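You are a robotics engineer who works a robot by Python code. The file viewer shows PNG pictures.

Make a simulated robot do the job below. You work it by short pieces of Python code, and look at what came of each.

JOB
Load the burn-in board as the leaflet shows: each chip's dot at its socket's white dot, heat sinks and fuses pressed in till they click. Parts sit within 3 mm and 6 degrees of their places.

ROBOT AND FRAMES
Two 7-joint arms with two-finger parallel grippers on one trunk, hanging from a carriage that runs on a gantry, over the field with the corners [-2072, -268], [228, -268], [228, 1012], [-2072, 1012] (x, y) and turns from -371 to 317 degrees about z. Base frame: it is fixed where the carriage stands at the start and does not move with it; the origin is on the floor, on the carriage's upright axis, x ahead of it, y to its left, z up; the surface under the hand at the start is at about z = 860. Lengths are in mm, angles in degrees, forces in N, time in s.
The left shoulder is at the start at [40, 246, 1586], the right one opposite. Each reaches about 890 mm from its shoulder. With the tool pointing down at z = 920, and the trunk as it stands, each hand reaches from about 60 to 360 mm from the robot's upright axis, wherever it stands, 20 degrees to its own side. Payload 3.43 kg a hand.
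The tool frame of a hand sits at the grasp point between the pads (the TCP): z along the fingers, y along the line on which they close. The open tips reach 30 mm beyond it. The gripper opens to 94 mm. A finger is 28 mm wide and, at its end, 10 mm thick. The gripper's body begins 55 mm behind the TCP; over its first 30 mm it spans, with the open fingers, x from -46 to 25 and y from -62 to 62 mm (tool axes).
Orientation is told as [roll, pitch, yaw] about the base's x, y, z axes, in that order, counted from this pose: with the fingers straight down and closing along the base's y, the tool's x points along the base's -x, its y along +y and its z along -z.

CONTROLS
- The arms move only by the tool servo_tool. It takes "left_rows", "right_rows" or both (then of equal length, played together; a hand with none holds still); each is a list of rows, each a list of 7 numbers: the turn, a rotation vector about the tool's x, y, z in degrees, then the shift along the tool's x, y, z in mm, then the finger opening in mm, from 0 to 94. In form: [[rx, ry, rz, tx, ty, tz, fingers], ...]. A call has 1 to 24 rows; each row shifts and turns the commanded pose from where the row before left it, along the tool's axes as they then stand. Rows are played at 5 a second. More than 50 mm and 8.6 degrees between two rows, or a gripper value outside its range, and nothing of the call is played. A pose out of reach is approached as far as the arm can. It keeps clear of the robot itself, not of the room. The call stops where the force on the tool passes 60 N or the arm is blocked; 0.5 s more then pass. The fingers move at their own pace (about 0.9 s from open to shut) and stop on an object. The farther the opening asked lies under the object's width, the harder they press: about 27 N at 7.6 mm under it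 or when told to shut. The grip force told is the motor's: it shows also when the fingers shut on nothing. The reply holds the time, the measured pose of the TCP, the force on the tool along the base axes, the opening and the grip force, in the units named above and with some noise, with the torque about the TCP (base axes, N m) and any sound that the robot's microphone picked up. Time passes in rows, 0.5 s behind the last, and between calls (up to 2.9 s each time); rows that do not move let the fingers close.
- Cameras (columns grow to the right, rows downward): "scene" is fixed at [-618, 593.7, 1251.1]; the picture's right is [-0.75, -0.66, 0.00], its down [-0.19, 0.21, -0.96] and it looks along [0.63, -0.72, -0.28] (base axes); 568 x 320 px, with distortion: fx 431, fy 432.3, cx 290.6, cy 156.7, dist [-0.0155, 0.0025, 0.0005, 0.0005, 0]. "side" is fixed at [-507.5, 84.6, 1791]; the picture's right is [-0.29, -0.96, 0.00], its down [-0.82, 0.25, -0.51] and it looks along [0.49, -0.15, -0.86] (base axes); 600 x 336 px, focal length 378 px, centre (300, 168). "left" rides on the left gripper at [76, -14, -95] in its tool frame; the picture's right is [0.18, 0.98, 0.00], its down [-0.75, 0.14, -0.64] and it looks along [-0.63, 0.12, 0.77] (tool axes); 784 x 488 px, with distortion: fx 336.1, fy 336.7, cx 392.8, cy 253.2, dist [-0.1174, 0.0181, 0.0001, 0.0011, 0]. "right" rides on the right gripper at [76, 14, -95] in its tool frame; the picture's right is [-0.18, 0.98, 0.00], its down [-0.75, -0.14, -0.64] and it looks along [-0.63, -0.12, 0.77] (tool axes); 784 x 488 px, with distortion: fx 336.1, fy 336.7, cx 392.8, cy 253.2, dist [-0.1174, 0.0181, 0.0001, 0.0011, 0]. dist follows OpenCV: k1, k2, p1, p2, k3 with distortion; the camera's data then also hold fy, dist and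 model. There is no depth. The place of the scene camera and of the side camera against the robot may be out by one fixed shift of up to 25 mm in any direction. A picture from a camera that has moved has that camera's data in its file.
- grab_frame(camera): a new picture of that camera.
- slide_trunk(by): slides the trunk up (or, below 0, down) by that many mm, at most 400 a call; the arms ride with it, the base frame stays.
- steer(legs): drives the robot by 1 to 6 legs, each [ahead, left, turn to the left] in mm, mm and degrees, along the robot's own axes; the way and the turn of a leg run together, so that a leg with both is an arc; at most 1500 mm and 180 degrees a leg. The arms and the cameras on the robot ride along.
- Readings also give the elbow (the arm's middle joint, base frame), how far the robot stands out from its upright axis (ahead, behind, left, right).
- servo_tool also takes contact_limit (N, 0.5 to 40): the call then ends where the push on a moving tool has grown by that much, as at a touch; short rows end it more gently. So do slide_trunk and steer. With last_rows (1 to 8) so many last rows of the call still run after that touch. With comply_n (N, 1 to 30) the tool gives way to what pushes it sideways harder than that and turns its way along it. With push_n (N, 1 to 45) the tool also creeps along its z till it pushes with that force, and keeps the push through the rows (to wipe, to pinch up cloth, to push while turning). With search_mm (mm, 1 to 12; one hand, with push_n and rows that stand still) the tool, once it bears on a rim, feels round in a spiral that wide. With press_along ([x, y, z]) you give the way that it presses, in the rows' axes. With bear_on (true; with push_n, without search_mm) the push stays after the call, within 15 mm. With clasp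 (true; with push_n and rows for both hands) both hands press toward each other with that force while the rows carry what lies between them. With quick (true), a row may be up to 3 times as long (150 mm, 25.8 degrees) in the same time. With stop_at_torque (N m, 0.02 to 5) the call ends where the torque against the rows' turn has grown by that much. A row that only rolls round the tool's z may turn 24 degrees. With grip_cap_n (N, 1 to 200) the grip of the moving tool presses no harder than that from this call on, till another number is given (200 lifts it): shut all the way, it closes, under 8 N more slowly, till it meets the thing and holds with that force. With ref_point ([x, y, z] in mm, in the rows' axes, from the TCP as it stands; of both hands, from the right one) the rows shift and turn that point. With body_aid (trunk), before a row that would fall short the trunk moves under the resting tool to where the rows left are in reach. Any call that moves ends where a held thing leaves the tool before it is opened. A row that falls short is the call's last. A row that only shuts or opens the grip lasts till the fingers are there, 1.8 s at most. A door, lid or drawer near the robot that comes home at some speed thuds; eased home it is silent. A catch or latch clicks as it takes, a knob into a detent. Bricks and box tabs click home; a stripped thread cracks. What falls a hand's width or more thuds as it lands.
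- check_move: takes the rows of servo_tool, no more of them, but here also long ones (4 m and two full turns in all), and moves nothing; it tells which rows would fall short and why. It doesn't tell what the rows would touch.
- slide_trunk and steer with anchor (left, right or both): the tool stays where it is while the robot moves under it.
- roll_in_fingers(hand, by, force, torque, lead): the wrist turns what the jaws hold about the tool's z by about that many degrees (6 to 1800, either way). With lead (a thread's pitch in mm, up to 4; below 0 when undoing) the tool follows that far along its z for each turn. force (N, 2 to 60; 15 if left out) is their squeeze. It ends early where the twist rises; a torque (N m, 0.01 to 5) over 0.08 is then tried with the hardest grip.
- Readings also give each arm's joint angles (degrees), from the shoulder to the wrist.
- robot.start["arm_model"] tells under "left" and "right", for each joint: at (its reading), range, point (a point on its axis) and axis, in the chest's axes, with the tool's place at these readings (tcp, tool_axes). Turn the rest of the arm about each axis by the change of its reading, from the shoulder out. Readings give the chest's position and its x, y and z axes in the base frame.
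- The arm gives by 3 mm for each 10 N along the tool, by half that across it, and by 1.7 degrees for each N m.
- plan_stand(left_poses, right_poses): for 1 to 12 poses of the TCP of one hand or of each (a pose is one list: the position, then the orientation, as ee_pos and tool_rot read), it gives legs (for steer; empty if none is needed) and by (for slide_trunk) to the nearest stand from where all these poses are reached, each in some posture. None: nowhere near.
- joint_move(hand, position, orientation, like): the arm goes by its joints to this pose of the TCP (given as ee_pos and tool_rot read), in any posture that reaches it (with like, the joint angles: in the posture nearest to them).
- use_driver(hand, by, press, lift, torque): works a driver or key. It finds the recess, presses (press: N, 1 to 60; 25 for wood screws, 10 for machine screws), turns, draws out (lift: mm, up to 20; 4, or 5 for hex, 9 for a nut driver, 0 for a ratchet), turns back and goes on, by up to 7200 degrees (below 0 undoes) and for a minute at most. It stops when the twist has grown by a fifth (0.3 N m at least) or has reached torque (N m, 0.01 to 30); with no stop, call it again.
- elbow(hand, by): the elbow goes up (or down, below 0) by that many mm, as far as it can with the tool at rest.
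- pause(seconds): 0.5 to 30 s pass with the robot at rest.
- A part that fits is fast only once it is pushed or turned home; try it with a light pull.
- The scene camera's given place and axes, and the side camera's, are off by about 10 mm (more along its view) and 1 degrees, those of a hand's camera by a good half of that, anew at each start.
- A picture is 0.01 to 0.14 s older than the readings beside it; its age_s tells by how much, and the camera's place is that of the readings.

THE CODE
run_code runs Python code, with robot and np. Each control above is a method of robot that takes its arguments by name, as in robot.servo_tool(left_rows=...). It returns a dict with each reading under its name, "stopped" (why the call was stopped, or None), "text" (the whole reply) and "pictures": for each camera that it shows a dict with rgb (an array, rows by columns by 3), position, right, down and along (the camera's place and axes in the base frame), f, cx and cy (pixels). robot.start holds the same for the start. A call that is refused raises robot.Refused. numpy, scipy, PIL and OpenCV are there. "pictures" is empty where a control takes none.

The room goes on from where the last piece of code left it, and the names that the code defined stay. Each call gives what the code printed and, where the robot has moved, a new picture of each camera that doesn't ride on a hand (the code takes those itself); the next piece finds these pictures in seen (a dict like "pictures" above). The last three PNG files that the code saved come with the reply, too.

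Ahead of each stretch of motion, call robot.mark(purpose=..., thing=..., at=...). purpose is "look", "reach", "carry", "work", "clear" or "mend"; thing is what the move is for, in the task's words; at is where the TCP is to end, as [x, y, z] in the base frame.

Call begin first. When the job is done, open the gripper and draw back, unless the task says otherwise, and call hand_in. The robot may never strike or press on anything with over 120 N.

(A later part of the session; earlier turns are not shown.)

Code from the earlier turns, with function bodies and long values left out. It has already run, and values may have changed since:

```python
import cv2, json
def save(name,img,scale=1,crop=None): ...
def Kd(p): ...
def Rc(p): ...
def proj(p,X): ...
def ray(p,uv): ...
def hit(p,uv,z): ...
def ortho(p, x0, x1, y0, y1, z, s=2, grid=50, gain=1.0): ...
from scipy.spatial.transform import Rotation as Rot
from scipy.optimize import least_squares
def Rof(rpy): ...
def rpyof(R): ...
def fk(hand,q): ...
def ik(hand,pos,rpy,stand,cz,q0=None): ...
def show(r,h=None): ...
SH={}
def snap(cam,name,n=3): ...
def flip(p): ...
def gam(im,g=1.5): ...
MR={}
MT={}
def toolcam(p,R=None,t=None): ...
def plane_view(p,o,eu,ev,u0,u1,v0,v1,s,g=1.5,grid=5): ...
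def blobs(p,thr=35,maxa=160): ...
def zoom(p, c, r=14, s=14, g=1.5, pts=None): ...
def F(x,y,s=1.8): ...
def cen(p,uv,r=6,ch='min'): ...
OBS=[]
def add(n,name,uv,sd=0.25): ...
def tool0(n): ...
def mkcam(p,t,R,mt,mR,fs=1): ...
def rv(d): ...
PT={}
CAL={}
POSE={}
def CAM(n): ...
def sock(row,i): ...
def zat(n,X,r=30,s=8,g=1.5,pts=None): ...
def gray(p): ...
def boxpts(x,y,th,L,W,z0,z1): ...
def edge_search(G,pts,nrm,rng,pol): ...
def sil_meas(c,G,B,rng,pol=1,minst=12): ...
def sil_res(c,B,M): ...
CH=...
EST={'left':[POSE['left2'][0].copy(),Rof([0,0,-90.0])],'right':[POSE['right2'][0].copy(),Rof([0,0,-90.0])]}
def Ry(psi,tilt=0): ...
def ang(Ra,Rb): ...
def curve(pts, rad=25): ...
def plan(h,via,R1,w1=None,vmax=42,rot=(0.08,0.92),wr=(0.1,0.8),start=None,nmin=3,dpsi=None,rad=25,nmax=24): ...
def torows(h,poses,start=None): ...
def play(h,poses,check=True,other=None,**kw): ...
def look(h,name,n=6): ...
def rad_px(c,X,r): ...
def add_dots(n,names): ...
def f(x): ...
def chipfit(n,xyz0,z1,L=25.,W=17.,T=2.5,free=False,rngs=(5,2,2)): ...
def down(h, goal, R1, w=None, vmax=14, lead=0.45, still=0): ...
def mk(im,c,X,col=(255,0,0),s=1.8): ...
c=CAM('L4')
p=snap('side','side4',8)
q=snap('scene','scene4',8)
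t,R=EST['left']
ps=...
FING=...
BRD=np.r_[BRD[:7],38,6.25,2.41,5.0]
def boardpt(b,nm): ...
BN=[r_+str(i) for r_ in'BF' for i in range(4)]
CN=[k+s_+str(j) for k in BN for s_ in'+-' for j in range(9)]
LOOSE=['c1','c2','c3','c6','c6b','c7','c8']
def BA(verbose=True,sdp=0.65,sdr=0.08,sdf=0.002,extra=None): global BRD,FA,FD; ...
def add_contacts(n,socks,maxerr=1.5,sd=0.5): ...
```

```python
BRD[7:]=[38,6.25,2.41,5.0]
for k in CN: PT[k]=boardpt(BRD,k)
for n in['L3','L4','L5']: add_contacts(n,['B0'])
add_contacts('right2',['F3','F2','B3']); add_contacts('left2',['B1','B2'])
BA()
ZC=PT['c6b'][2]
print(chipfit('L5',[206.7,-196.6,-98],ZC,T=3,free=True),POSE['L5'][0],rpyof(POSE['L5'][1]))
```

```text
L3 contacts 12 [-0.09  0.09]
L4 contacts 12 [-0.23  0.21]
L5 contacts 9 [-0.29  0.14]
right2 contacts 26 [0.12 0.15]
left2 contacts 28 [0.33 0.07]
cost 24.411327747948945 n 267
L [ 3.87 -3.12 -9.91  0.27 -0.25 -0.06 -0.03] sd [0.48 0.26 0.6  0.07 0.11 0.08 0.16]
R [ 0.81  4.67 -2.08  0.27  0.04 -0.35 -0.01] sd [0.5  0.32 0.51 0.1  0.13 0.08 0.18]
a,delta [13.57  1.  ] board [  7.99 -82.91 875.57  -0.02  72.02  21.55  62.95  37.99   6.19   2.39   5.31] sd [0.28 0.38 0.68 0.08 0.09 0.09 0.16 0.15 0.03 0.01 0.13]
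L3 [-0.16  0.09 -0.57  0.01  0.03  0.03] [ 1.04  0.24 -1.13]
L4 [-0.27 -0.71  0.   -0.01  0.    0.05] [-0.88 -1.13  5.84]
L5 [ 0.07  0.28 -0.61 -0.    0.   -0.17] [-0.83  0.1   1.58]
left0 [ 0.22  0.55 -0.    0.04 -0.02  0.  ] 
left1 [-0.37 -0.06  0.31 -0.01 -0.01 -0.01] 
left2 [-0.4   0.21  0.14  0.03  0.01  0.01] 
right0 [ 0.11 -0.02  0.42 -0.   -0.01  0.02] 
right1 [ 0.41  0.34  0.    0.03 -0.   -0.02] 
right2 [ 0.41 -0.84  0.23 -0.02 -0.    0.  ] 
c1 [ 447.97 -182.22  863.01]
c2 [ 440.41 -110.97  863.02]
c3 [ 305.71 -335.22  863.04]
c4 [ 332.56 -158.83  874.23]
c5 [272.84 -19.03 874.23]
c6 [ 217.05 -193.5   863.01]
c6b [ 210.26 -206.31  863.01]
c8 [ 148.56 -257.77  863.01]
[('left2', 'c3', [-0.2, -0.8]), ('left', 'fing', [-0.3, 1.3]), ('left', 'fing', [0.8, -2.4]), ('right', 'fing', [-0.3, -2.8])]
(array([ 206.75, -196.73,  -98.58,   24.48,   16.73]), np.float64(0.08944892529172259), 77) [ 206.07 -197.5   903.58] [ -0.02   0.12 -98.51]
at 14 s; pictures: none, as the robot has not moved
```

```python
EST['left']=[POSE['L5'][0].copy(),POSE['L5'][1].copy()]
robot.mark(purpose='reach',thing='chip 1',at=[206.7,-196.7,890])
r=play('left',down('left',[206.75,-196.73,889.8],Ry(-98.6),vmax=6,still=2))
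look('left','L6')
c=mkcam(SH['L6'],*EST['left'],*CAL['left'])
print(chipfit(c,[206.75,-196.73,-98.6],ZC,L=24.5,W=16.7,T=3,rngs=(2,2)))
save('m.png',zat('L6',[207,-197,862],70,7,1.8))
```

```text
left pos [206.5, -197.0, 888.5] rot [0.1, 0.1, -98.3] F [-0.3, 0.3, 0.0] M [0.03, -0.01, 0.0] w 29.8 g 0.0
t 15.3 stopped None
  > left joints allow a turn about the tool's z of: [320.0, -160.0]
   rows 6 meas-cmd [-0.2 -0.3 -1.3] [ 0.08 -0.11  0.3 ] q [-4.7, 1.0, -10.3, 91.5, -3.0, -86.9, 5.0]
L6 tool0 [ 206.15 -197.29  889.75] -cmd [-0.6  -0.56 -0.05]
(array([ 207.03, -196.78,  -98.72]), np.float64(0.1839064203906209), 76)
at 15 s; pictures: scene, side, m.png
```

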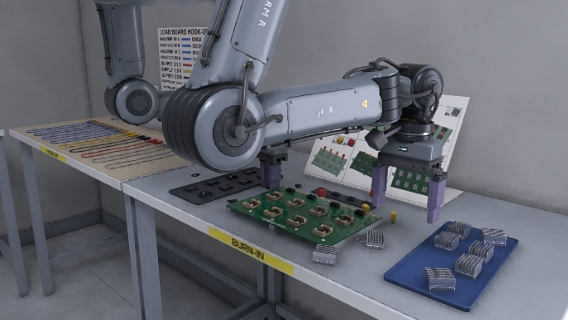

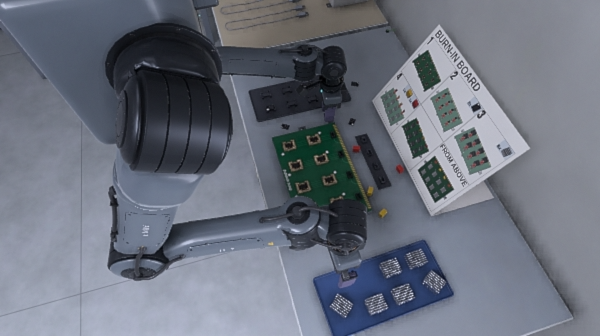

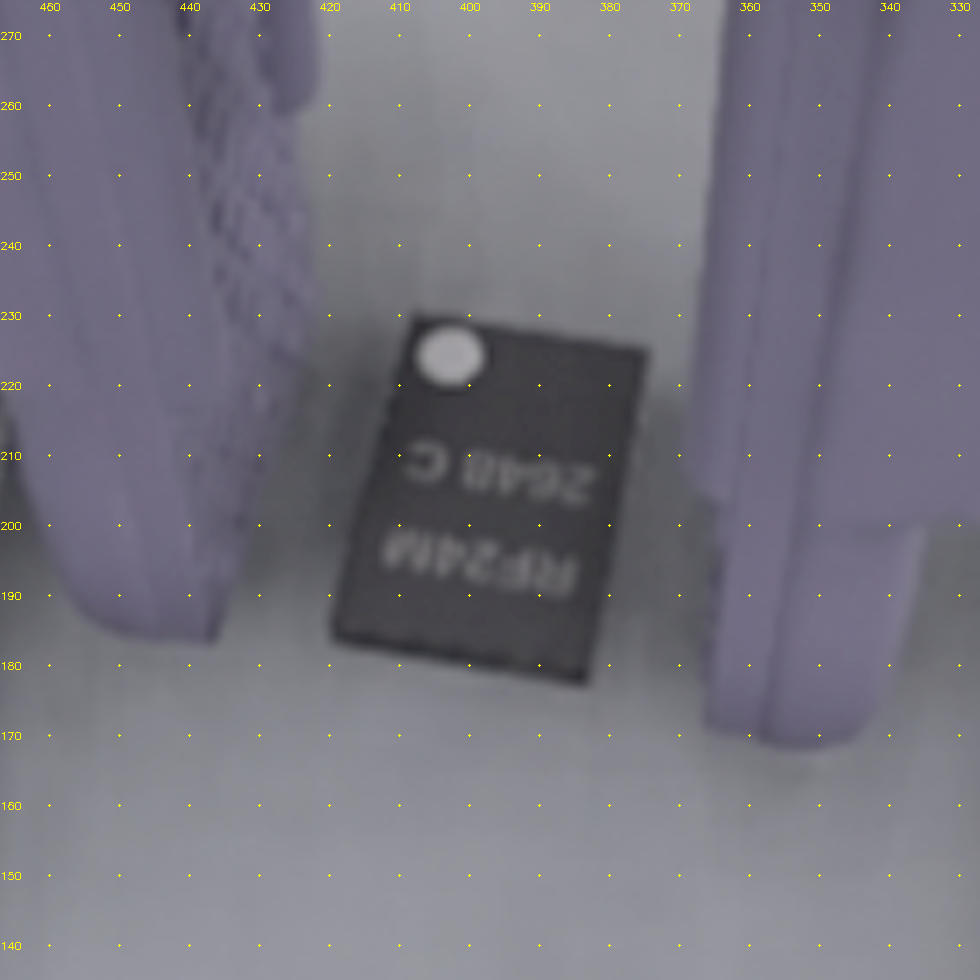

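```python
def grip(h,w,**kw):
    t,R=EST[h]; return play(h,[(t,R,w)],check=False,**kw)
r=grip('left',0,grip_cap_n=12)
look('left','L7')
save('m.png',zat('L7',[207,-197,862],70,7,1.8))
```

```text
left pos [206.2, -197.3, 888.6] rot [0.3, 0.0, -98.2] F [0.7, 0.3, -0.3] M [0.01, 0.01, 0.01] w 16.5 g 10.0
t 16.7 stopped None
  > left joints allow a turn about the tool's z of: [320.0, -160.0]
   rows 1 meas-cmd [-0.6 -0.6 -1.2] [-0.04 -0.3   0.4 ] q [-4.7, 1.4, -10.9, 91.6, -2.7, -86.6, 5.5]
L7 tool0 [ 206.02 -197.59  889.39] -cmd [-0.73 -0.86 -0.41]
at 17 s; pictures: scene, side, m.png
```

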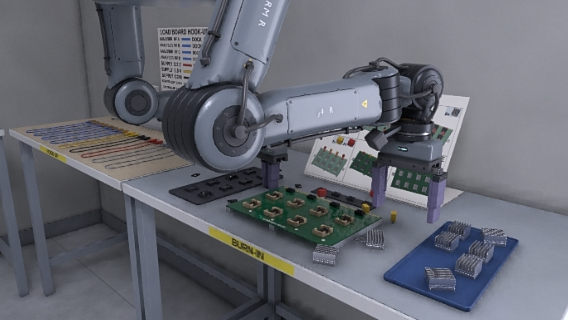

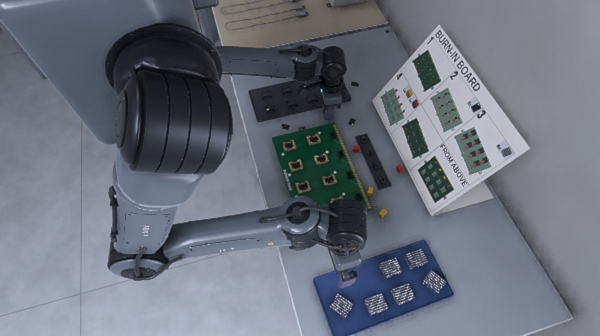

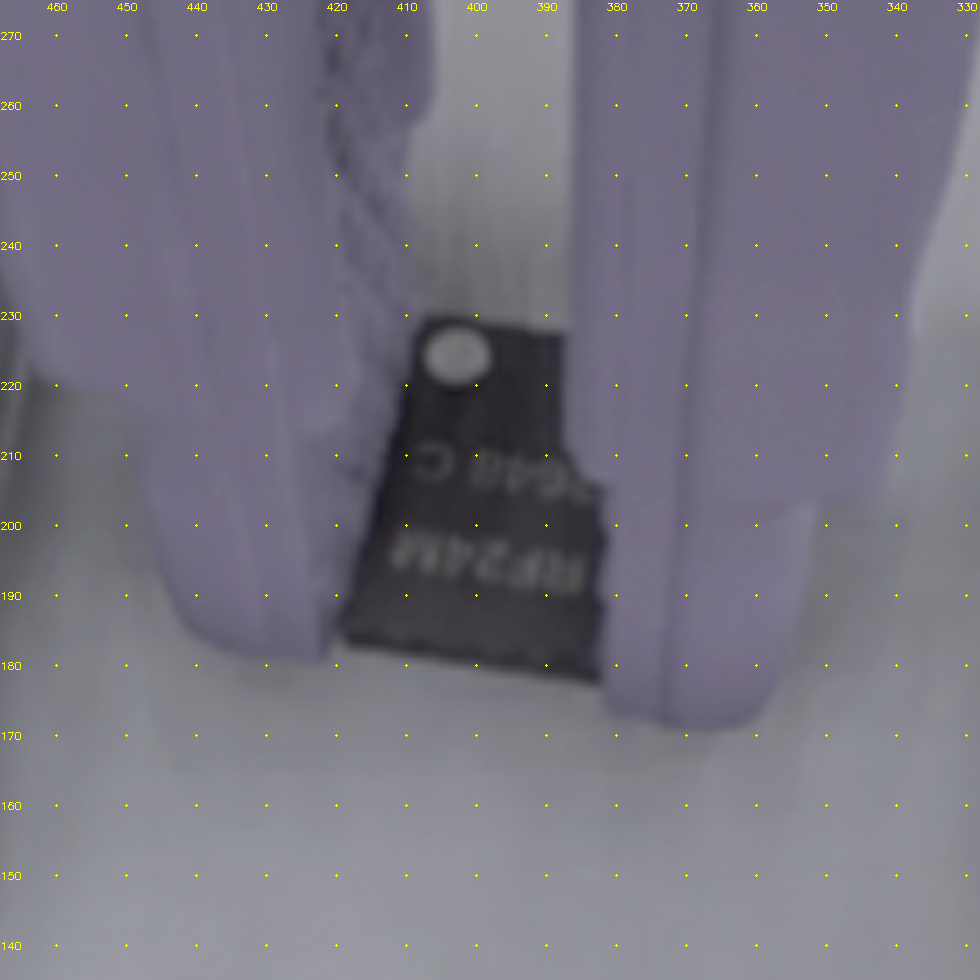

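```python
def sock(row,i): return np.array(BRD[:3])+rv([0,0,BRD[3]])@np.array([(1.5-i)*72,-38 if row=='B' else 38,0])
def carry(h,goal,R1,zc,w=None,**kw):
    t=EST[h][0]; goal=np.array(goal,float)
    via=[[t[0],t[1],zc]] if zc>t[2]+3 else []
    if zc>goal[2]+3: via.append([goal[0],goal[1],zc])
    return plan(h,via+[goal],R1,w,**kw)
o=sock('B',0)
robot.mark(purpose='carry',thing='chip 1 to the back-left socket',at=[o[0],o[1],915])
ps=carry('left',[o[0],o[1],929],Ry(-90),945,vmax=30,rot=(0.2,0.9),rad=15)
print(np.array([p[0] for p in ps]))
r=play('left',ps); look('left','L8')
save('l.png',gam(flip(SH['L8']),1.4),1.8)
save('m.png',zat('L8',o+[0,0,15],70,7,1.8))
```

```text
[[ 206.75 -196.73  895.  ]
 [ 206.75 -196.73  910.58]
 [ 202.39 -193.09  935.4 ]
 [ 184.6  -178.23  944.97]
 [ 164.66 -161.58  945.  ]
 [ 144.71 -144.93  945.  ]
 [ 124.87 -128.36  943.27]
 [ 116.04 -120.99  934.19]
 [ 115.98 -120.94  929.  ]]
left pos [115.8, -121.2, 927.9] rot [0.1, 0.1, -89.7] F [0.4, 0.1, 0.3] M [-0.01, -0.01, 0.0] w 16.5 g 10.8
t 19.0 stopped None
  > left joints allow a turn about the tool's z of: [260.0, -200.0]
   rows 9 meas-cmd [-0.2 -0.3 -1.1] [ 0.1 -0.1  0.3] q [-10.1, 6.4, -30.7, 104.4, 5.1, -92.6, 26.4]
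L8 tool0 [ 115.78 -121.43  927.85] -cmd [-0.2  -0.49 -1.15]
at 19 s; pictures: scene, side, l.png, m.png
```

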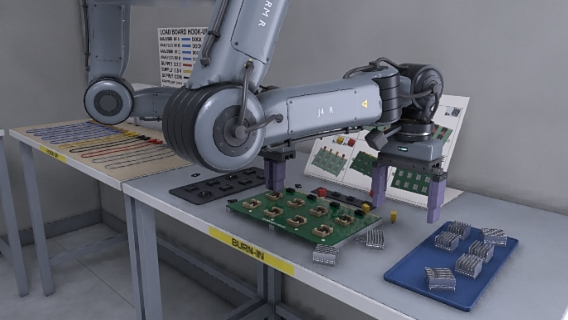

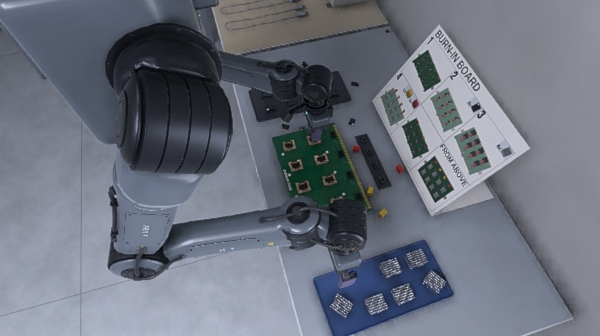

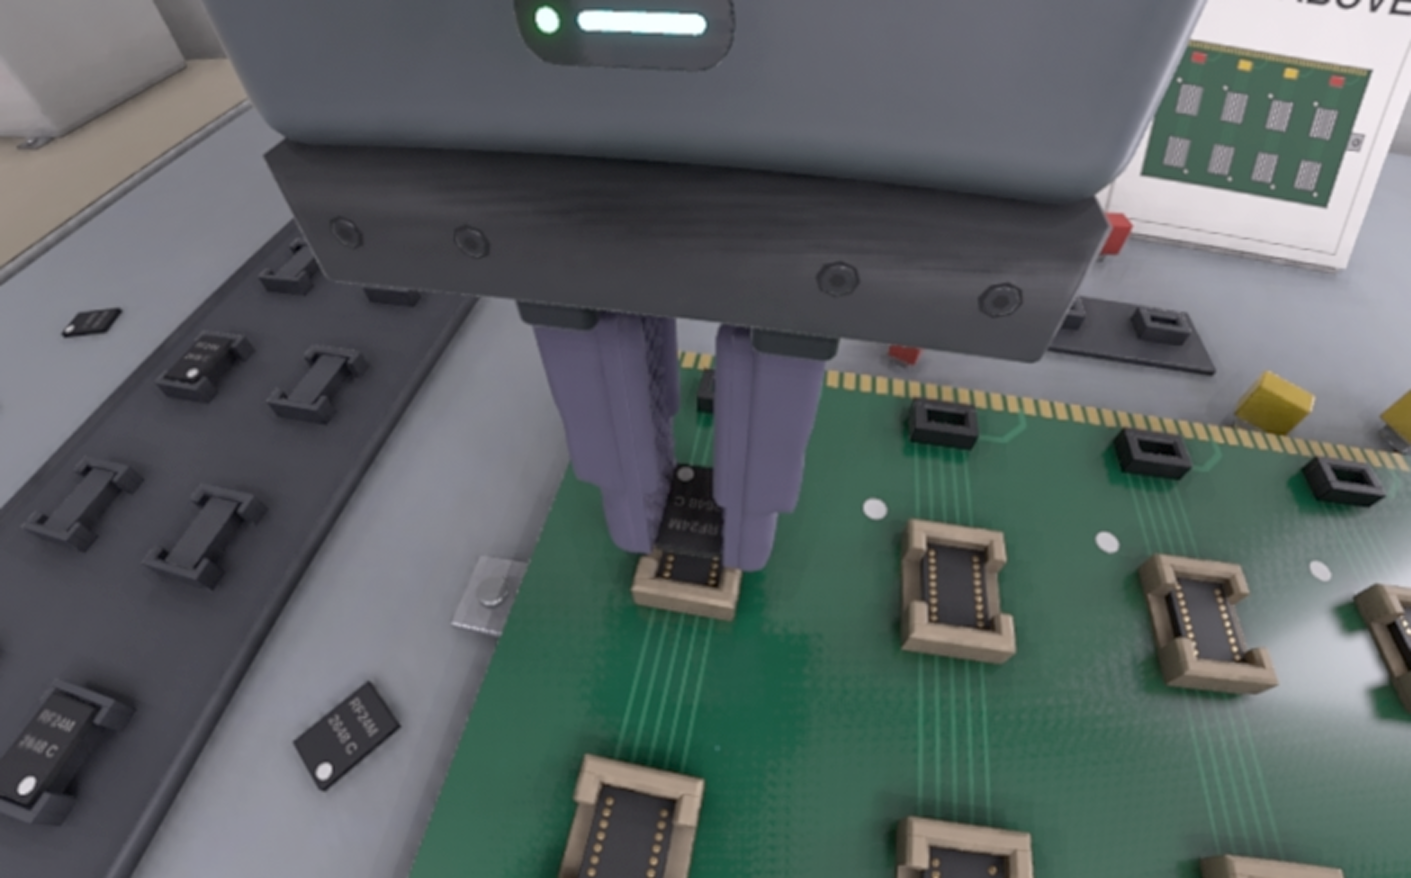

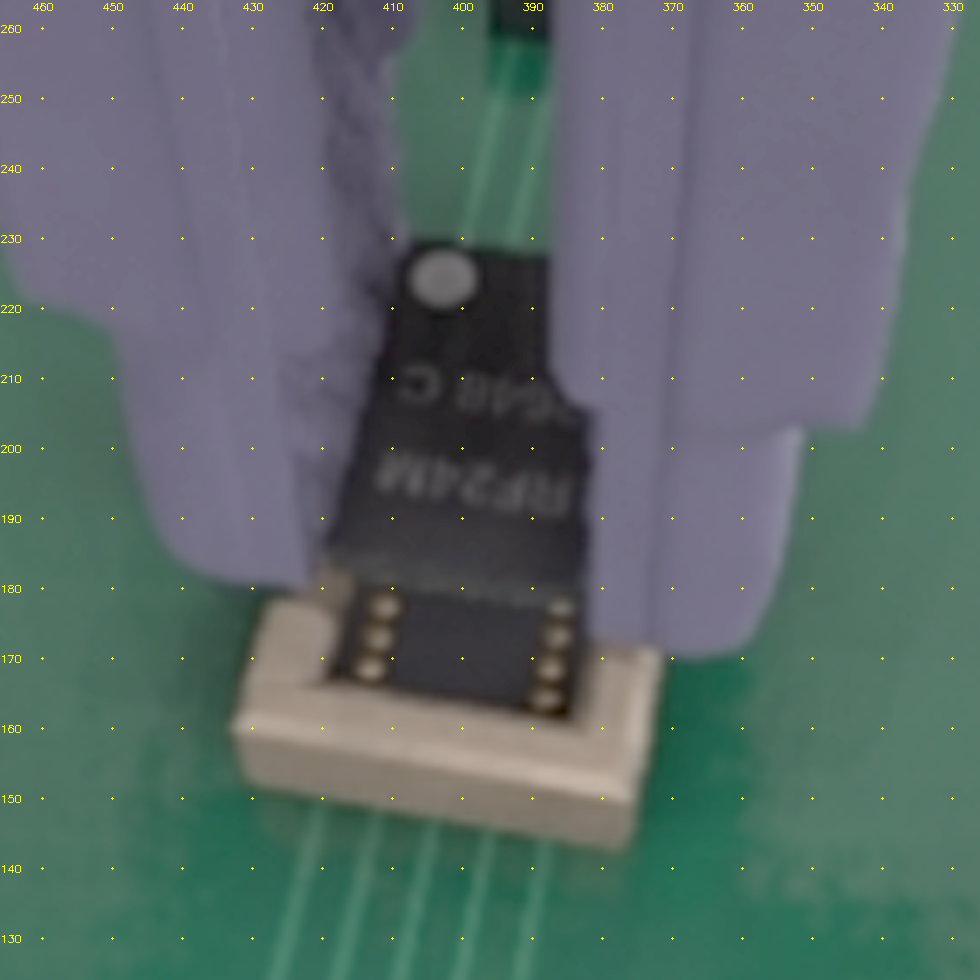

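```python
def tcam(p): return mkcam(p,np.zeros(3),np.eye(3),*CAL[p['cam']])
def handmask(p,held=None):
    q=tcam(p); m=np.zeros((488,784),np.uint8); w=p['w']/2
    parts=[]
    for s in(1,-1):
        parts.append([[a*14.5,s*(w+b),z] for a in(1,-1) for b in(-1,12) for z in(31,5)])
        parts.append([[a*15.5,s*(w+b),z] for a in(1,-1) for b in(-2,b2) for z,b2 in((9,17),) for z in(9,-45)] if False else [[a*15.5,s*(w+b),z] for a in(1,-1) for b,z in((-2,9),(17,9),(-2,-45),(23,-45))])
    if held is not None: parts.append(held)
    for P_ in parts:
        uv=proj(q,np.array(P_,float)); cv2.fillConvexPoly(m,cv2.convexHull(uv.astype(np.int32)),1)
    body=[(600,325),(575,280),(205,285),(165,355),(120,487),(680,487),(640,400)] if p['cam']=='left' else [(655,300),(630,270),(140,335),(118,425),(100,487),(690,487)]
    if p['cam']=='left': body=[(602,329),(206,284),(165,358),(170,385),(112,487),(675,487),(640,400)]
    else: body=[(592,298),(143,342),(117,428),(128,445),(98,487),(682,487),(643,393)]
    cv2.fillPoly(m,[np.array(body,np.int32)],1)
    return cv2.dilate(m,np.ones((5,5),np.uint8))>0
CHIPDOTS={'c1','c2','c3','c4','c5','c8'}; FILLED=set(); SUNK=set()
def solvepose(n,obs,t0,R0_,sdp=0.7,sdr=0.08):
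    p=SH[n]; X=np.array([o[0] for o in obs]); U=np.array([o[1] for o in obs]); S=np.array([o[2] for o in obs])
    def f(x):
        e=(proj(mkcam(p,t0+x[:3],rv(x[3:])@R0_,*CAL[p['cam']]),X)-U)/S[:,None]
        return np.r_[e.ravel(),x[:3]/sdp,x[3:]/sdr]
    s=least_squares(f,np.zeros(6),loss='soft_l1',f_scale=1.5)
    return t0+s.x[:3],rv(s.x[3:])@R0_,s.fun[:-6].reshape(-1,2)*S[:,None]
def locate(n,held=None,keep=False,skip=(),verbose=True):
    p=SH[n]; h=p['cam']; t0,R0_=tool0(n); m=handmask(p,held); POSE[n]=(t0,R0_); obs=[]; names=[]
    G=p['rgb'].min(2).astype(float)
    def vis(uv,r): 
        u,v=int(round(uv[0])),int(round(uv[1])); r=int(r)
        return r+1<u<783-r-1 and r+1<v<487-r-1 and not m[v-r:v+r+1,u-r:u+r+1].any()
    c=CAM(n)
    for nm in [k for k in BN if k not in skip]+sorted(CHIPDOTS):
        uv=proj(c,PT[nm]); rr=rad_px(c,PT[nm],3.6 if nm[0] in 'BF' else 2.2)
        if not vis(uv,rr+1): continue
        if nm in BN:  # hidden by its socket or heat sink?
            o=sock(nm[0],int(nm[1])); d=c['position']-PT[nm]; hid=False
            for hh in np.linspace(0,32 if nm in SUNK else 9,12):
                q=PT[nm]+d/d[2]*hh-o
                if abs(q[0])<(17.5 if nm in SUNK and hh>8 else 13.5)+3.5 and abs(q[1])<(21.5 if nm in SUNK and hh>8 else 17.5)+3.5: hid=True
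            if hid: continue
        mm=cen(p,uv,int(rr+4)); u,v=np.round(mm).astype(int); R_=int(rr+4)
        if np.linalg.norm(mm-uv)>7 or G[v,u]-np.percentile(G[max(v-R_,0):v+R_+1,max(u-R_,0):u+R_+1],25)<45: continue
        obs.append((PT[nm],mm,0.3 if nm in BN else 0.4)); names.append(nm)
    if obs:
        t,R,e=solvepose(n,obs,t0,R0_); POSE[n]=(t,R)
    nd=len(obs); c=CAM(n)
    for k in BN:
        if k in FILLED: continue
        o=sock(k[0],int(k[1]))
        for s_ in'+-':
            for j in range(9):
                nm=k+s_+str(j); X=PT[nm]; uv=proj(c,X)
                if not vis(uv,3): continue
                d=c['position']-X; q=X+d/d[2]*2.6-o
                if abs(q[1])>11.0 or (abs(q[0])>7.5 and abs(q[1])>6.5): continue
                sp=np.linalg.norm(proj(c,X+[0,2.4,0])-uv)
                if sp<3.4: continue
                mm=cen(p,uv,max(2,int(sp*0.55)),'m'); col=p['rgb'][int(round(mm[1])),int(round(mm[0]))].astype(int)
                if np.linalg.norm(mm-uv)<1.6 and col[0]>col[2]+8: obs.append((X,mm,0.7)); names.append(nm)
    if obs:
        t,R,e=solvepose(n,obs,t0,R0_); POSE[n]=(t,R)
        if verbose: print(n,'dots',[(a,b.round(1).tolist()) for a,b in zip(names[:nd],e)],'contacts',len(obs)-nd,'rms',e.std().round(2))
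        if keep:
            for nm,o,ee in zip(names,obs,e):
                if np.abs(ee).max()<1.5: add(n,nm,o[1],o[2])
    t,R=POSE[n]; print(n,'pose',t,rpyof(R),'-read',t-t0,'-cmd',t-p['cmd']); return t,R
CHIPBOX=boxpts(0,0,0,26,18,26,31)
def chipdot(n,c,x):
    X=np.r_[x[:2],ZC]+rv([0,0,x[2]])@np.array([8.9,4.9,0]); return hit(c,cen(SH[n],proj(c,X),int(rad_px(c,X,2.2)+3)),ZC)
for n in['L5','L6']:
    c=CAM(n) if n in POSE else mkcam(SH[n],*tool0(n),*CAL['left']); x=chipfit(c,[206.7,-196.9,-98.6],ZC,L=24.5,W=16.7,T=3)[0]
    print('dot offset',rv([0,0,-x[2]])@(chipdot(n,c,x)-np.r_[x[:2],ZC]))
PT['c7']=hit(CAM('L8'),cen(SH['L8'],F(323,771),7),ZC); add('L8','c7',cen(SH['L8'],F(323,771),7))
locate('L8',CHIPBOX,keep=True); CHIPDOTS.add('c7')
BA()
q=tcam(SH['L8']); print('dot in hand',hit(q,cen(SH['L8'],(402.7,224.3),7),27.0),hit(q,cen(SH['L7'],(402.7,224.3),7),27.0))
```

```text
dot offset [8.99 4.91 0.  ]
dot offset [9.07 4.81 0.  ]
L8 dots [('B1', [0.0, -0.1]), ('B2', [-0.1, -0.1]), ('B3', [0.0, 0.1]), ('c1', [-0.3, 0.1]), ('c4', [0.0, 0.1]), ('c5', [0.1, -0.0])] contacts 47 rms 0.14
L8 pose [ 115.23 -121.96  927.88] [  0.1    0.08 -89.7 ] -read [-0.55 -0.53  0.03] -cmd [-0.75 -1.02 -1.12]
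cost 27.200857648129173 n 373
L [ 3.87 -3.14 -9.89  0.27 -0.25 -0.06 -0.02] sd [0.45 0.23 0.58 0.06 0.09 0.08 0.15]
R [ 0.79  4.68 -2.07  0.27  0.04 -0.35 -0.01] sd [0.49 0.31 0.51 0.1  0.13 0.08 0.18]
a,delta [13.57  1.  ] board [  8.05 -82.87 875.51  -0.02  72.03  21.55  62.95  37.98   6.2    2.39   5.32] sd [0.26 0.37 0.66 0.07 0.09 0.08 0.1  0.07 0.03 0.01 0.11]
L3 [-0.08  0.17 -0.57  0.01  0.03  0.03] [ 1.13  0.32 -1.13]
L4 [-0.19 -0.64 -0.01 -0.01  0.01  0.05] [-0.8  -1.06  5.82]
L5 [ 0.15  0.35 -0.63 -0.    0.01 -0.18] [-0.75  0.16  1.57]
L8 [-0.48 -0.46  0.01 -0.   -0.02  0.  ] [-0.68 -0.95 -1.15]
left0 [ 0.28  0.56  0.01  0.04 -0.02  0.01] 
left1 [-0.36  0.01  0.31 -0.   -0.01 -0.01] 
left2 [-0.36  0.29  0.15  0.04  0.01  0.01] 
right0 [ 0.16  0.    0.4  -0.01 -0.02  0.02] 
right1 [ 0.44  0.38 -0.    0.03 -0.01 -0.02] 
right2 [ 0.42 -0.78  0.24 -0.02 -0.    0.  ] 
c1 [ 448.14 -182.16  862.93]
c2 [ 440.57 -110.92  862.94]
c3 [ 305.81 -335.23  862.96]
c4 [ 332.71 -158.8   874.11]
c5 [272.92 -19.02 874.11]
c6 [ 217.13 -193.48  862.93]
c6b [ 210.34 -206.29  862.93]
c7 [201.1  -44.89 862.94]
c8 [ 148.64 -257.75  862.93]
[('left2', 'c3', [-0.2, -0.8]), ('left', 'fing', [-0.3, 1.3]), ('left', 'fing', [0.8, -2.5]), ('right', 'fing', [-0.3, -2.8])]
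dot in hand [-9.3   5.14 27.  ] [-9.28  5.16 27.  ]
at 19 s; pictures: none, as the robot has not moved
```

```python
ZC=862.93; DOT=np.array([9.03,4.86,0])
EST['left']=[POSE['L8'][0].copy(),POSE['L8'][1].copy()]
o=sock('B',0); R1=Ry(-90); g=o-R1@np.array([-0.27,0.2,0]); g[2]=914.2
r=play('left',down('left',g,R1,vmax=6,still=2))
look('left','L9'); locate('L9',CHIPBOX,keep=True); print(g)
save('m.png',zat('L9',o+[0,0,9],70,7,1.8))
```

```text
left pos [115.9, -120.3, 915.5] rot [0.1, 0.0, -89.7] F [0.4, 0.5, 2.7] M [0.02, 0.01, 0.01] w 16.5 g 10.8
t 20.3 stopped None
  > left joints allow a turn about the tool's z of: [270.0, -210.0]
   rows 6 meas-cmd [0.1 0.3 1.3] [ 0.  -0.1  0.3] q [-10.3, 6.3, -30.5, 102.6, 5.1, -90.6, 26.2]
L9 tool0 [ 115.48 -120.26  916.16] -cmd [-0.36  0.37  1.96]
L9 dots [('B1', [0.1, -0.1]), ('B2', [-0.0, -0.1]), ('B3', [-0.1, 0.0]), ('c1', [-0.2, 0.0]), ('c4', [0.0, 0.1]), ('c7', [0.1, 0.0])] contacts 49 rms 0.14
L9 pose [ 115.88 -120.51  915.48] [  0.06   0.   -89.74] -read [ 0.4  -0.25 -0.68] -cmd [0.04 0.13 1.28]
[ 115.84 -120.64  914.2 ]
at 20 s; pictures: scene, side, m.png
```

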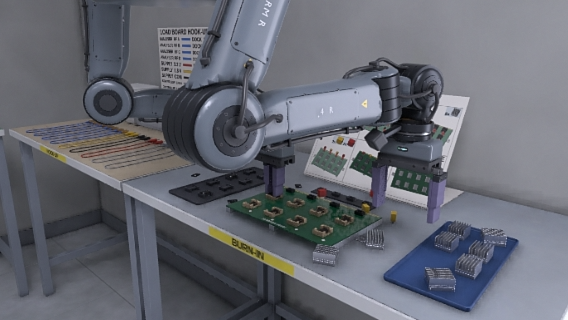

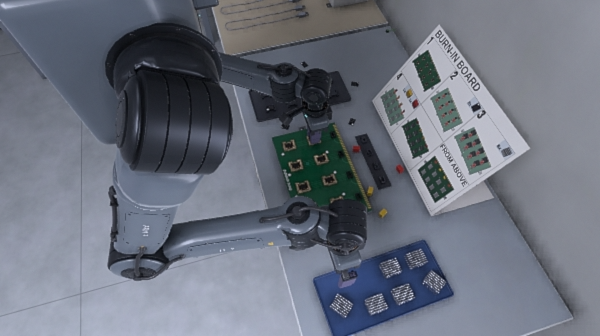

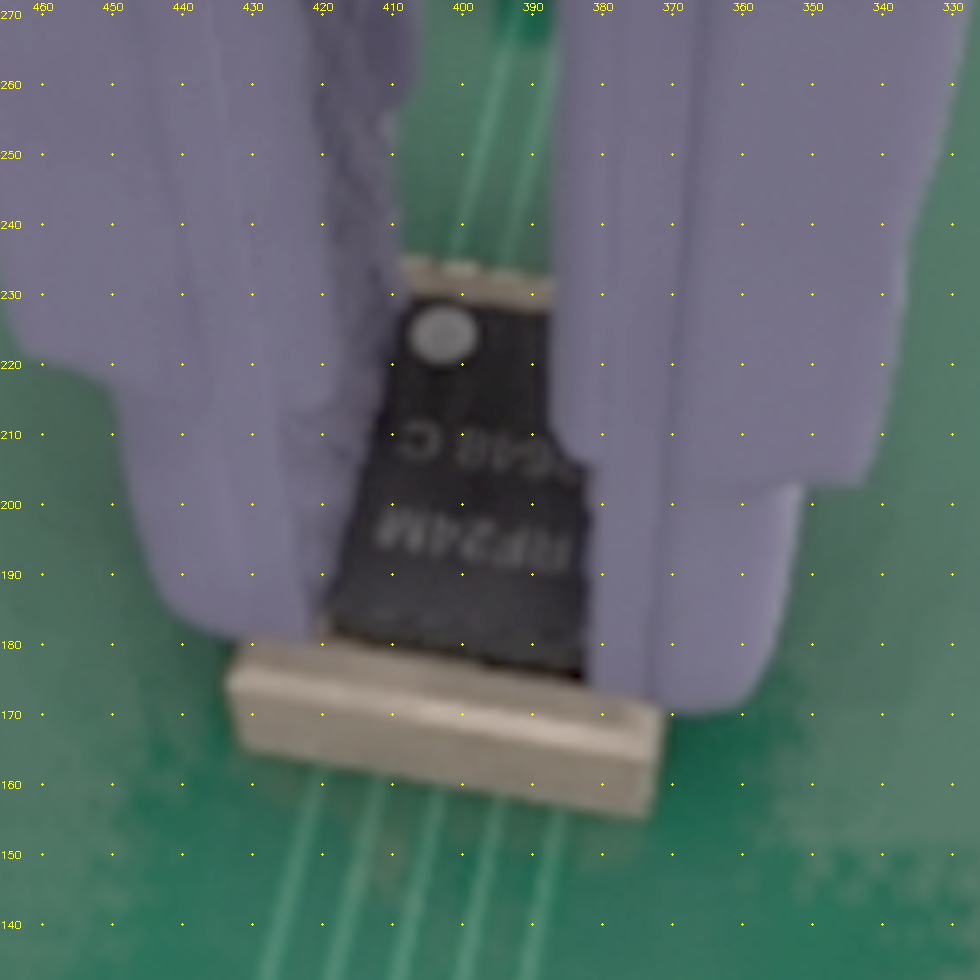

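```python
robot.mark(purpose='clear',thing='chip 1 in its socket',at=[g[0],g[1],916])
t,R=EST['left']
r=play('left',[(t+[0,0,1.0],R,0),(t+[0,0,1.0],R,26)],check=False)
FILLED.add('B0')
look('left','L10'); locate('L10',CHIPBOX)
save('m.png',zat('L10',o+[0,0,9],70,7,1.8))
def seated(n,k,verbose=True):
    c=CAM(n); o=sock(k[0],int(k[1])); R=rv([0,0,-90 if k[0]=='B' else 90]); X=o+[0,0,8.2]+R@DOT
    uv=proj(c,X); m=cen(SH[n],uv,int(rad_px(c,X,2.2)+3)); d=hit(c,m,X[2])-X
    print(k,'dot off by',d[:2].round(2),'px',(m-uv).round(1)); return m
seated('L10','B0')
```

```text
left pos [115.9, -120.2, 915.4] rot [0.1, 0.0, -89.7] F [-0.9, -0.3, 1.0] M [-0.02, 0.01, -0.02] w 26.4 g 0.0
t 21.2 stopped None
  > left joints allow a turn about the tool's z of: [270.0, -210.0]
   rows 2 meas-cmd [0.1 0.4 0.2] [ 0.  -0.1  0.3] q [-10.4, 6.3, -30.5, 102.6, 5.1, -90.6, 26.2]
L10 tool0 [ 115.48 -120.16  916.11] -cmd [-0.36  0.47  0.91]
L10 dots [('B2', [-0.1, -0.0]), ('B3', [-0.1, -0.0]), ('c1', [-0.1, -0.1]), ('c4', [0.1, 0.0]), ('c7', [0.1, 0.0])] contacts 49 rms 0.16
L10 pose [ 115.86 -120.46  915.4 ] [  0.07   0.   -89.74] -read [ 0.37 -0.29 -0.72] -cmd [0.01 0.18 0.2 ]
B0 dot off by [ 0.36 -0.28] px [0.6 0.6]
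at 21 s; pictures: scene, side, m.png
```

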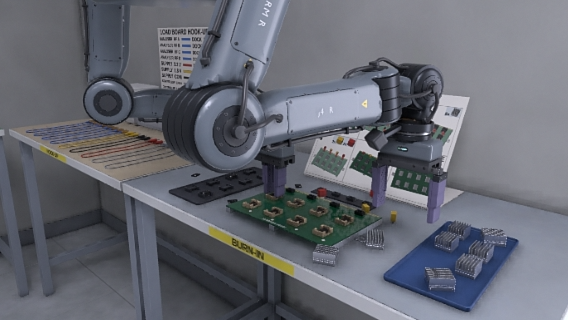

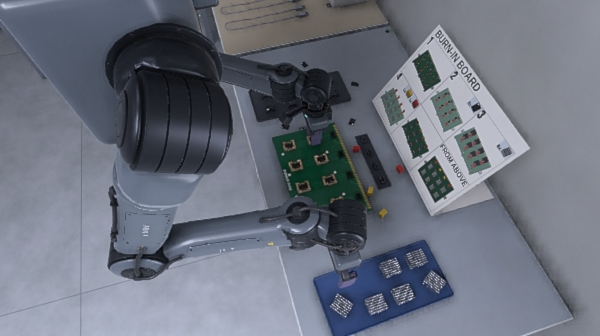

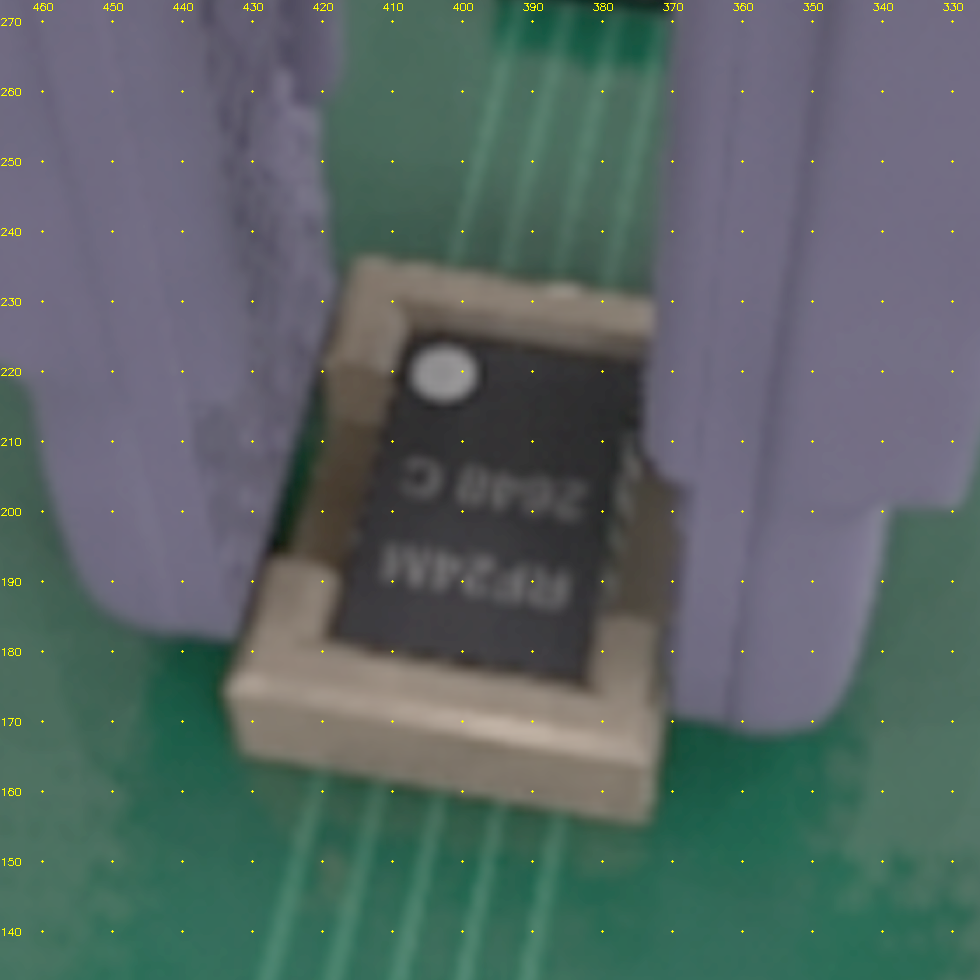

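```python
VW={'c1':['left0','L3','L8'],'c2':['left0','left1'],'c3':['right0','left2'],'c7':['L8','L9'],'c8':['left2','L3']}
for k in VW:
    th=CH[k][2]; xy=PT[k]-rv([0,0,th])@DOT
    fits=np.array([chipfit(n,[xy[0],xy[1],th],ZC,L=24.5,W=16.7,T=3,rngs=(3,2,2))[0] for n in VW[k]]); CH[k]=fits.mean(0); print(k,fits.ravel(),xy[:2])
CNT={'left':10,'right':2}
def nxt(h): CNT[h]+=1; return h[0].upper()+str(CNT[h])
def yaw(h): return rpyof(EST[h][1])[2]
PSI={'left':-90.,'right':-90.}
def goto(h,goal,psi,zc,w=None,**kw):
    d=psi-PSI[h]; d+=(( (PSI[h]-yaw(h))+180)%360-180)
    ps=carry(h,goal,Ry(psi),zc,w,dpsi=d,**kw); assert len(ps)<=24,len(ps)
    r=play(h,ps); PSI[h]=psi; return r
def sync(h,n,z=True):
    t,R=POSE[n]; EST[h]=[t.copy(),R.copy()]
def reach_chip(k,psi,label,zc=955,w=30,ztop=None,**kw):
    ztop=ZC if ztop is None else ztop
    x,y,th=CH[k]; robot.mark(purpose='reach',thing=label,at=[x,y,ztop+27])
    goto('left',[x,y,ztop+30+16],psi,zc,w,**{**dict(vmax=40,rot=(0.12,0.9),wr=(0.15,0.8),rad=18),**kw})
    n=nxt('left'); look('left',n); CHIPDOTS.discard(k); locate(n,keep=True); return n
n=reach_chip('c7',CH['c7'][2]-180,'chip 2 (loose, left of the board)',zc=945)
print(chipfit(n,CH['c7'],ZC,L=24.5,W=16.7,T=3),CH['c7'])
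save('l.png',gam(flip(SH[n]),1.4),1.8)
```

```text
c1 [ 441.23 -189.52   17.36  440.88 -189.43   16.54  440.97 -189.26   16.17] [ 440.98 -189.51]
c2 [ 447.86 -118.14  107.38  447.72 -117.73  107.  ] [ 447.85 -118.14]
c3 [ 305.45 -325.11 -118.08  304.84 -324.83 -118.56] [ 305.8  -324.98]
c7 [200.45 -55.15  57.43 200.36 -55.19  57.41] [200.33 -55.11]
c8 [ 158.22 -259.56  141.34  158.84 -259.55  141.43] [ 158.73 -259.58]
left pos [200.8, -56.1, 909.8] rot [0.2, 0.0, -122.6] F [0.1, 0.3, -0.4] M [-0.01, 0.02, 0.0] w 30.4 g 0.2
t 23.3 stopped None
  > left joints allow a turn about the tool's z of: [230.0, -260.0]
   rows 8 meas-cmd [ 0.4 -0.9  0.9] [-0.11 -0.17 -0.02] q [-26.5, 9.3, -15.6, 113.6, -9.3, -85.5, -5.3]
L11 tool0 [200.47 -55.7  909.38] -cmd [ 0.06 -0.53  0.45]
L11 dots [('F0', [-0.1, 0.1]), ('F1', [-0.0, 0.2]), ('F2', [0.1, 0.2]), ('c4', [0.1, 0.3]), ('c5', [-0.1, -0.0])] contacts 50 rms 0.17
L11 pose [200.73 -55.38 909.08] [   0.32    0.   -122.7 ] -read [ 0.26  0.32 -0.3 ] -cmd [ 0.33 -0.21  0.15]
(array([200.62, -55.03,  57.37]), np.float64(0.06903300789499134), 73) [200.41 -55.17  57.42]
at 23 s; pictures: scene, side, l.png
```

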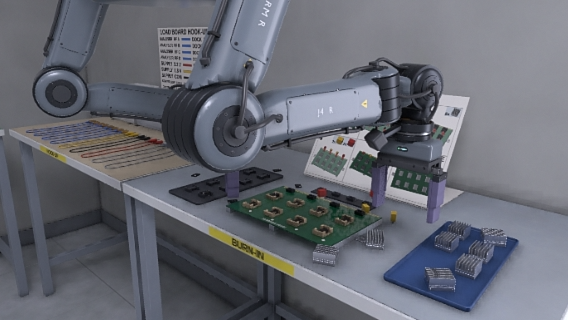

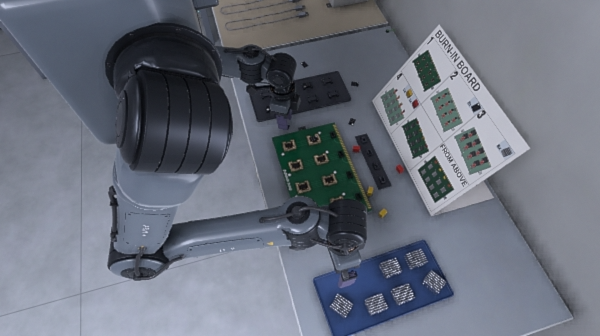

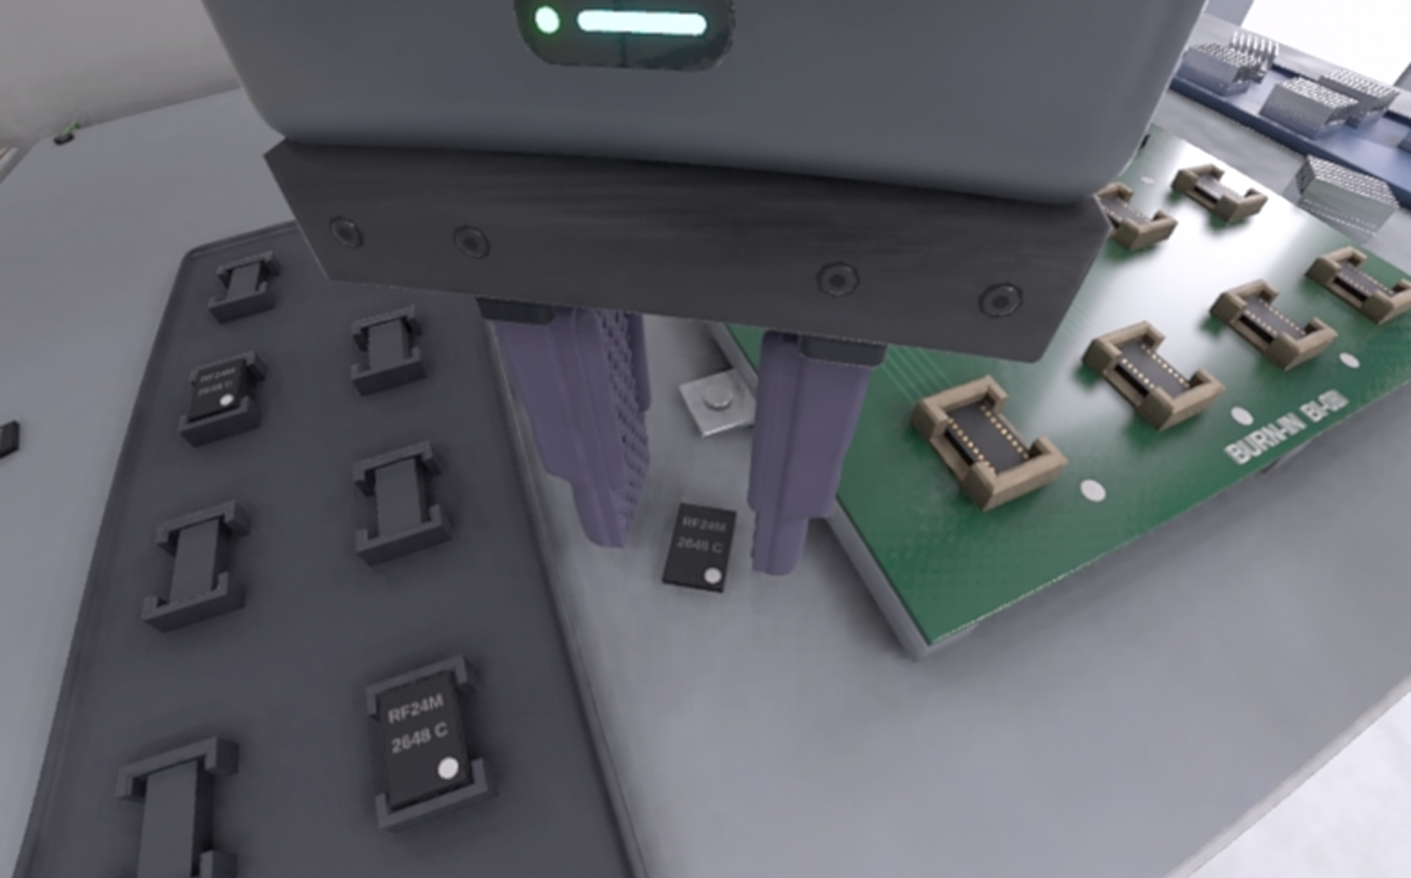

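```python
def near(a,ref): return ref+(a-ref+180)%360-180
def near180(a,ref): return ref+(a-ref+90)%180-90
def grasp_chip(k,n,ztop=None,dz=27.1,fit=None):
    ztop=ZC if ztop is None else ztop
    if fit is None:
        x,e,m=chipfit(n,CH[k],ztop,L=24.5,W=16.7,T=3); assert e<0.3 and m>45 and np.linalg.norm(x[:2]-CH[k][:2])<3,(x,e,m)
    else: x=fit
    CH[k]=x; sync('left',n); psi=near180(x[2],PSI['left'])
    r=play('left',down('left',[x[0],x[1],ztop+dz],Ry(psi),vmax=7)); PSI['left']=psi
    n2=nxt('left'); look('left',n2,3)
    d,sg=inhand(n2,x[2],psi,z=dz); assert np.abs(d).max()<2.0 and r['left_ft_force'][2]<4,(d,r['left_ft_force'])
    r=grip('left',0,grip_cap_n=12); assert 15.3<r['left_width']<17.6,r['left_width']
    return sg
def inhand(n,th,psi,z=27.1,sg=None):
    if sg is None: sg=1 if abs(near(th,psi)-psi)<90 else -1   # 1: dot at the far end
    q=tcam(SH[n]); X=np.array([-sg*DOT[0],sg*DOT[1],z]); uv=proj(q,X); m=cen(SH[n],uv,8)
    G=SH[n]['rgb'].min(2); u,v=np.round(m).astype(int); con=int(G[v,u])-np.percentile(G[v-8:v+9,u-8:u+9],15)
    d=(hit(q,m,z)-X)[:2]; print(n,'chip in hand off',d.round(2),'contrast',con)
    if con<25: d=np.array([99,99.])
    return d,sg
def carry_chip(key,label,psi=-90,zc=948,**kw):
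    o=sock(key[0],int(key[1])); robot.mark(purpose='carry',thing=label,at=[o[0],o[1],915.5])
    r=goto('left',[o[0],o[1],928],psi,zc,None,**{**dict(vmax=34,rot=(0.15,0.9),rad=16),**kw}); assert 15.3<r['left_width']<17.6
    n=nxt('left'); look('left',n); locate(n,CHIPBOX,keep=True); return n
sg=grasp_chip('c7',n)
n=carry_chip('F0','chip 2 to the front-left socket',vmax=28)
inhand(n,0,0,sg=sg)
save('m.png',zat(n,sock('F',0)+[0,0,15],80,6,1.8))
```

```text
left pos [199.6, -53.9, 890.6] rot [0.0, 0.1, -122.7] F [0.6, 1.4, -0.1] M [-0.02, 0.03, 0.02] w 30.4 g 0.1
t 24.6 stopped None
  > left joints allow a turn about the tool's z of: [270.0, -180.0]
   rows 5 meas-cmd [-1.   1.1  0.6] [ 0.08 -0.05 -0.07] q [-25.9, 9.0, -15.6, 110.1, -9.3, -82.9, -5.4]
L12 tool0 [199.26 -54.62 890.53] -cmd [-1.35  0.41  0.5 ]
L12 chip in hand off [0.13 1.14] contrast 93.0
left pos [199.6, -53.9, 890.5] rot [0.0, 0.1, -122.7] F [0.1, 0.0, 0.8] M [-0.01, -0.03, 0.03] w 16.6 g 10.3
t 26.1 stopped None
  > left joints allow a turn about the tool's z of: [270.0, -180.0]
   rows 1 meas-cmd [-1.   1.1  0.5] [ 0.08 -0.05 -0.07] q [-25.9, 9.0, -15.6, 110.1, -9.3, -82.9, -5.4]
left pos [114.6, -43.8, 928.3] rot [-0.1, 0.2, -90.1] F [-0.2, 0.4, 1.5] M [0.01, -0.02, -0.01] w 16.6 g 9.7
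t 28.2 stopped None
  > left joints allow a turn about the tool's z of: [260.0, -190.0]
   rows 8 meas-cmd [-1.5  1.1  0.3] [ 0.2  0.1 -0.1] q [-18.0, 14.3, -37.5, 113.2, 6.4, -90.5, 33.3]
L13 tool0 [114.85 -44.4  928.51] -cmd [-1.21  0.51  0.51]
L13 dots [('B3', [0.0, 0.0]), ('F0', [-0.3, -0.1]), ('F1', [-0.3, 0.0]), ('F2', [-0.2, 0.0]), ('c1', [-0.2, 0.1]), ('c2', [0.0, 0.0]), ('c5', [-0.0, 0.0])] contacts 37 rms 0.17
L13 pose [115.3  -45.09 928.32] [ -0.09   0.21 -90.07] -read [ 0.45 -0.69 -0.19] -cmd [-0.76 -0.18  0.32]
L13 chip in hand off [-0.16  0.12] contrast 70.0
at 28 s; pictures: scene, side, m.png
```

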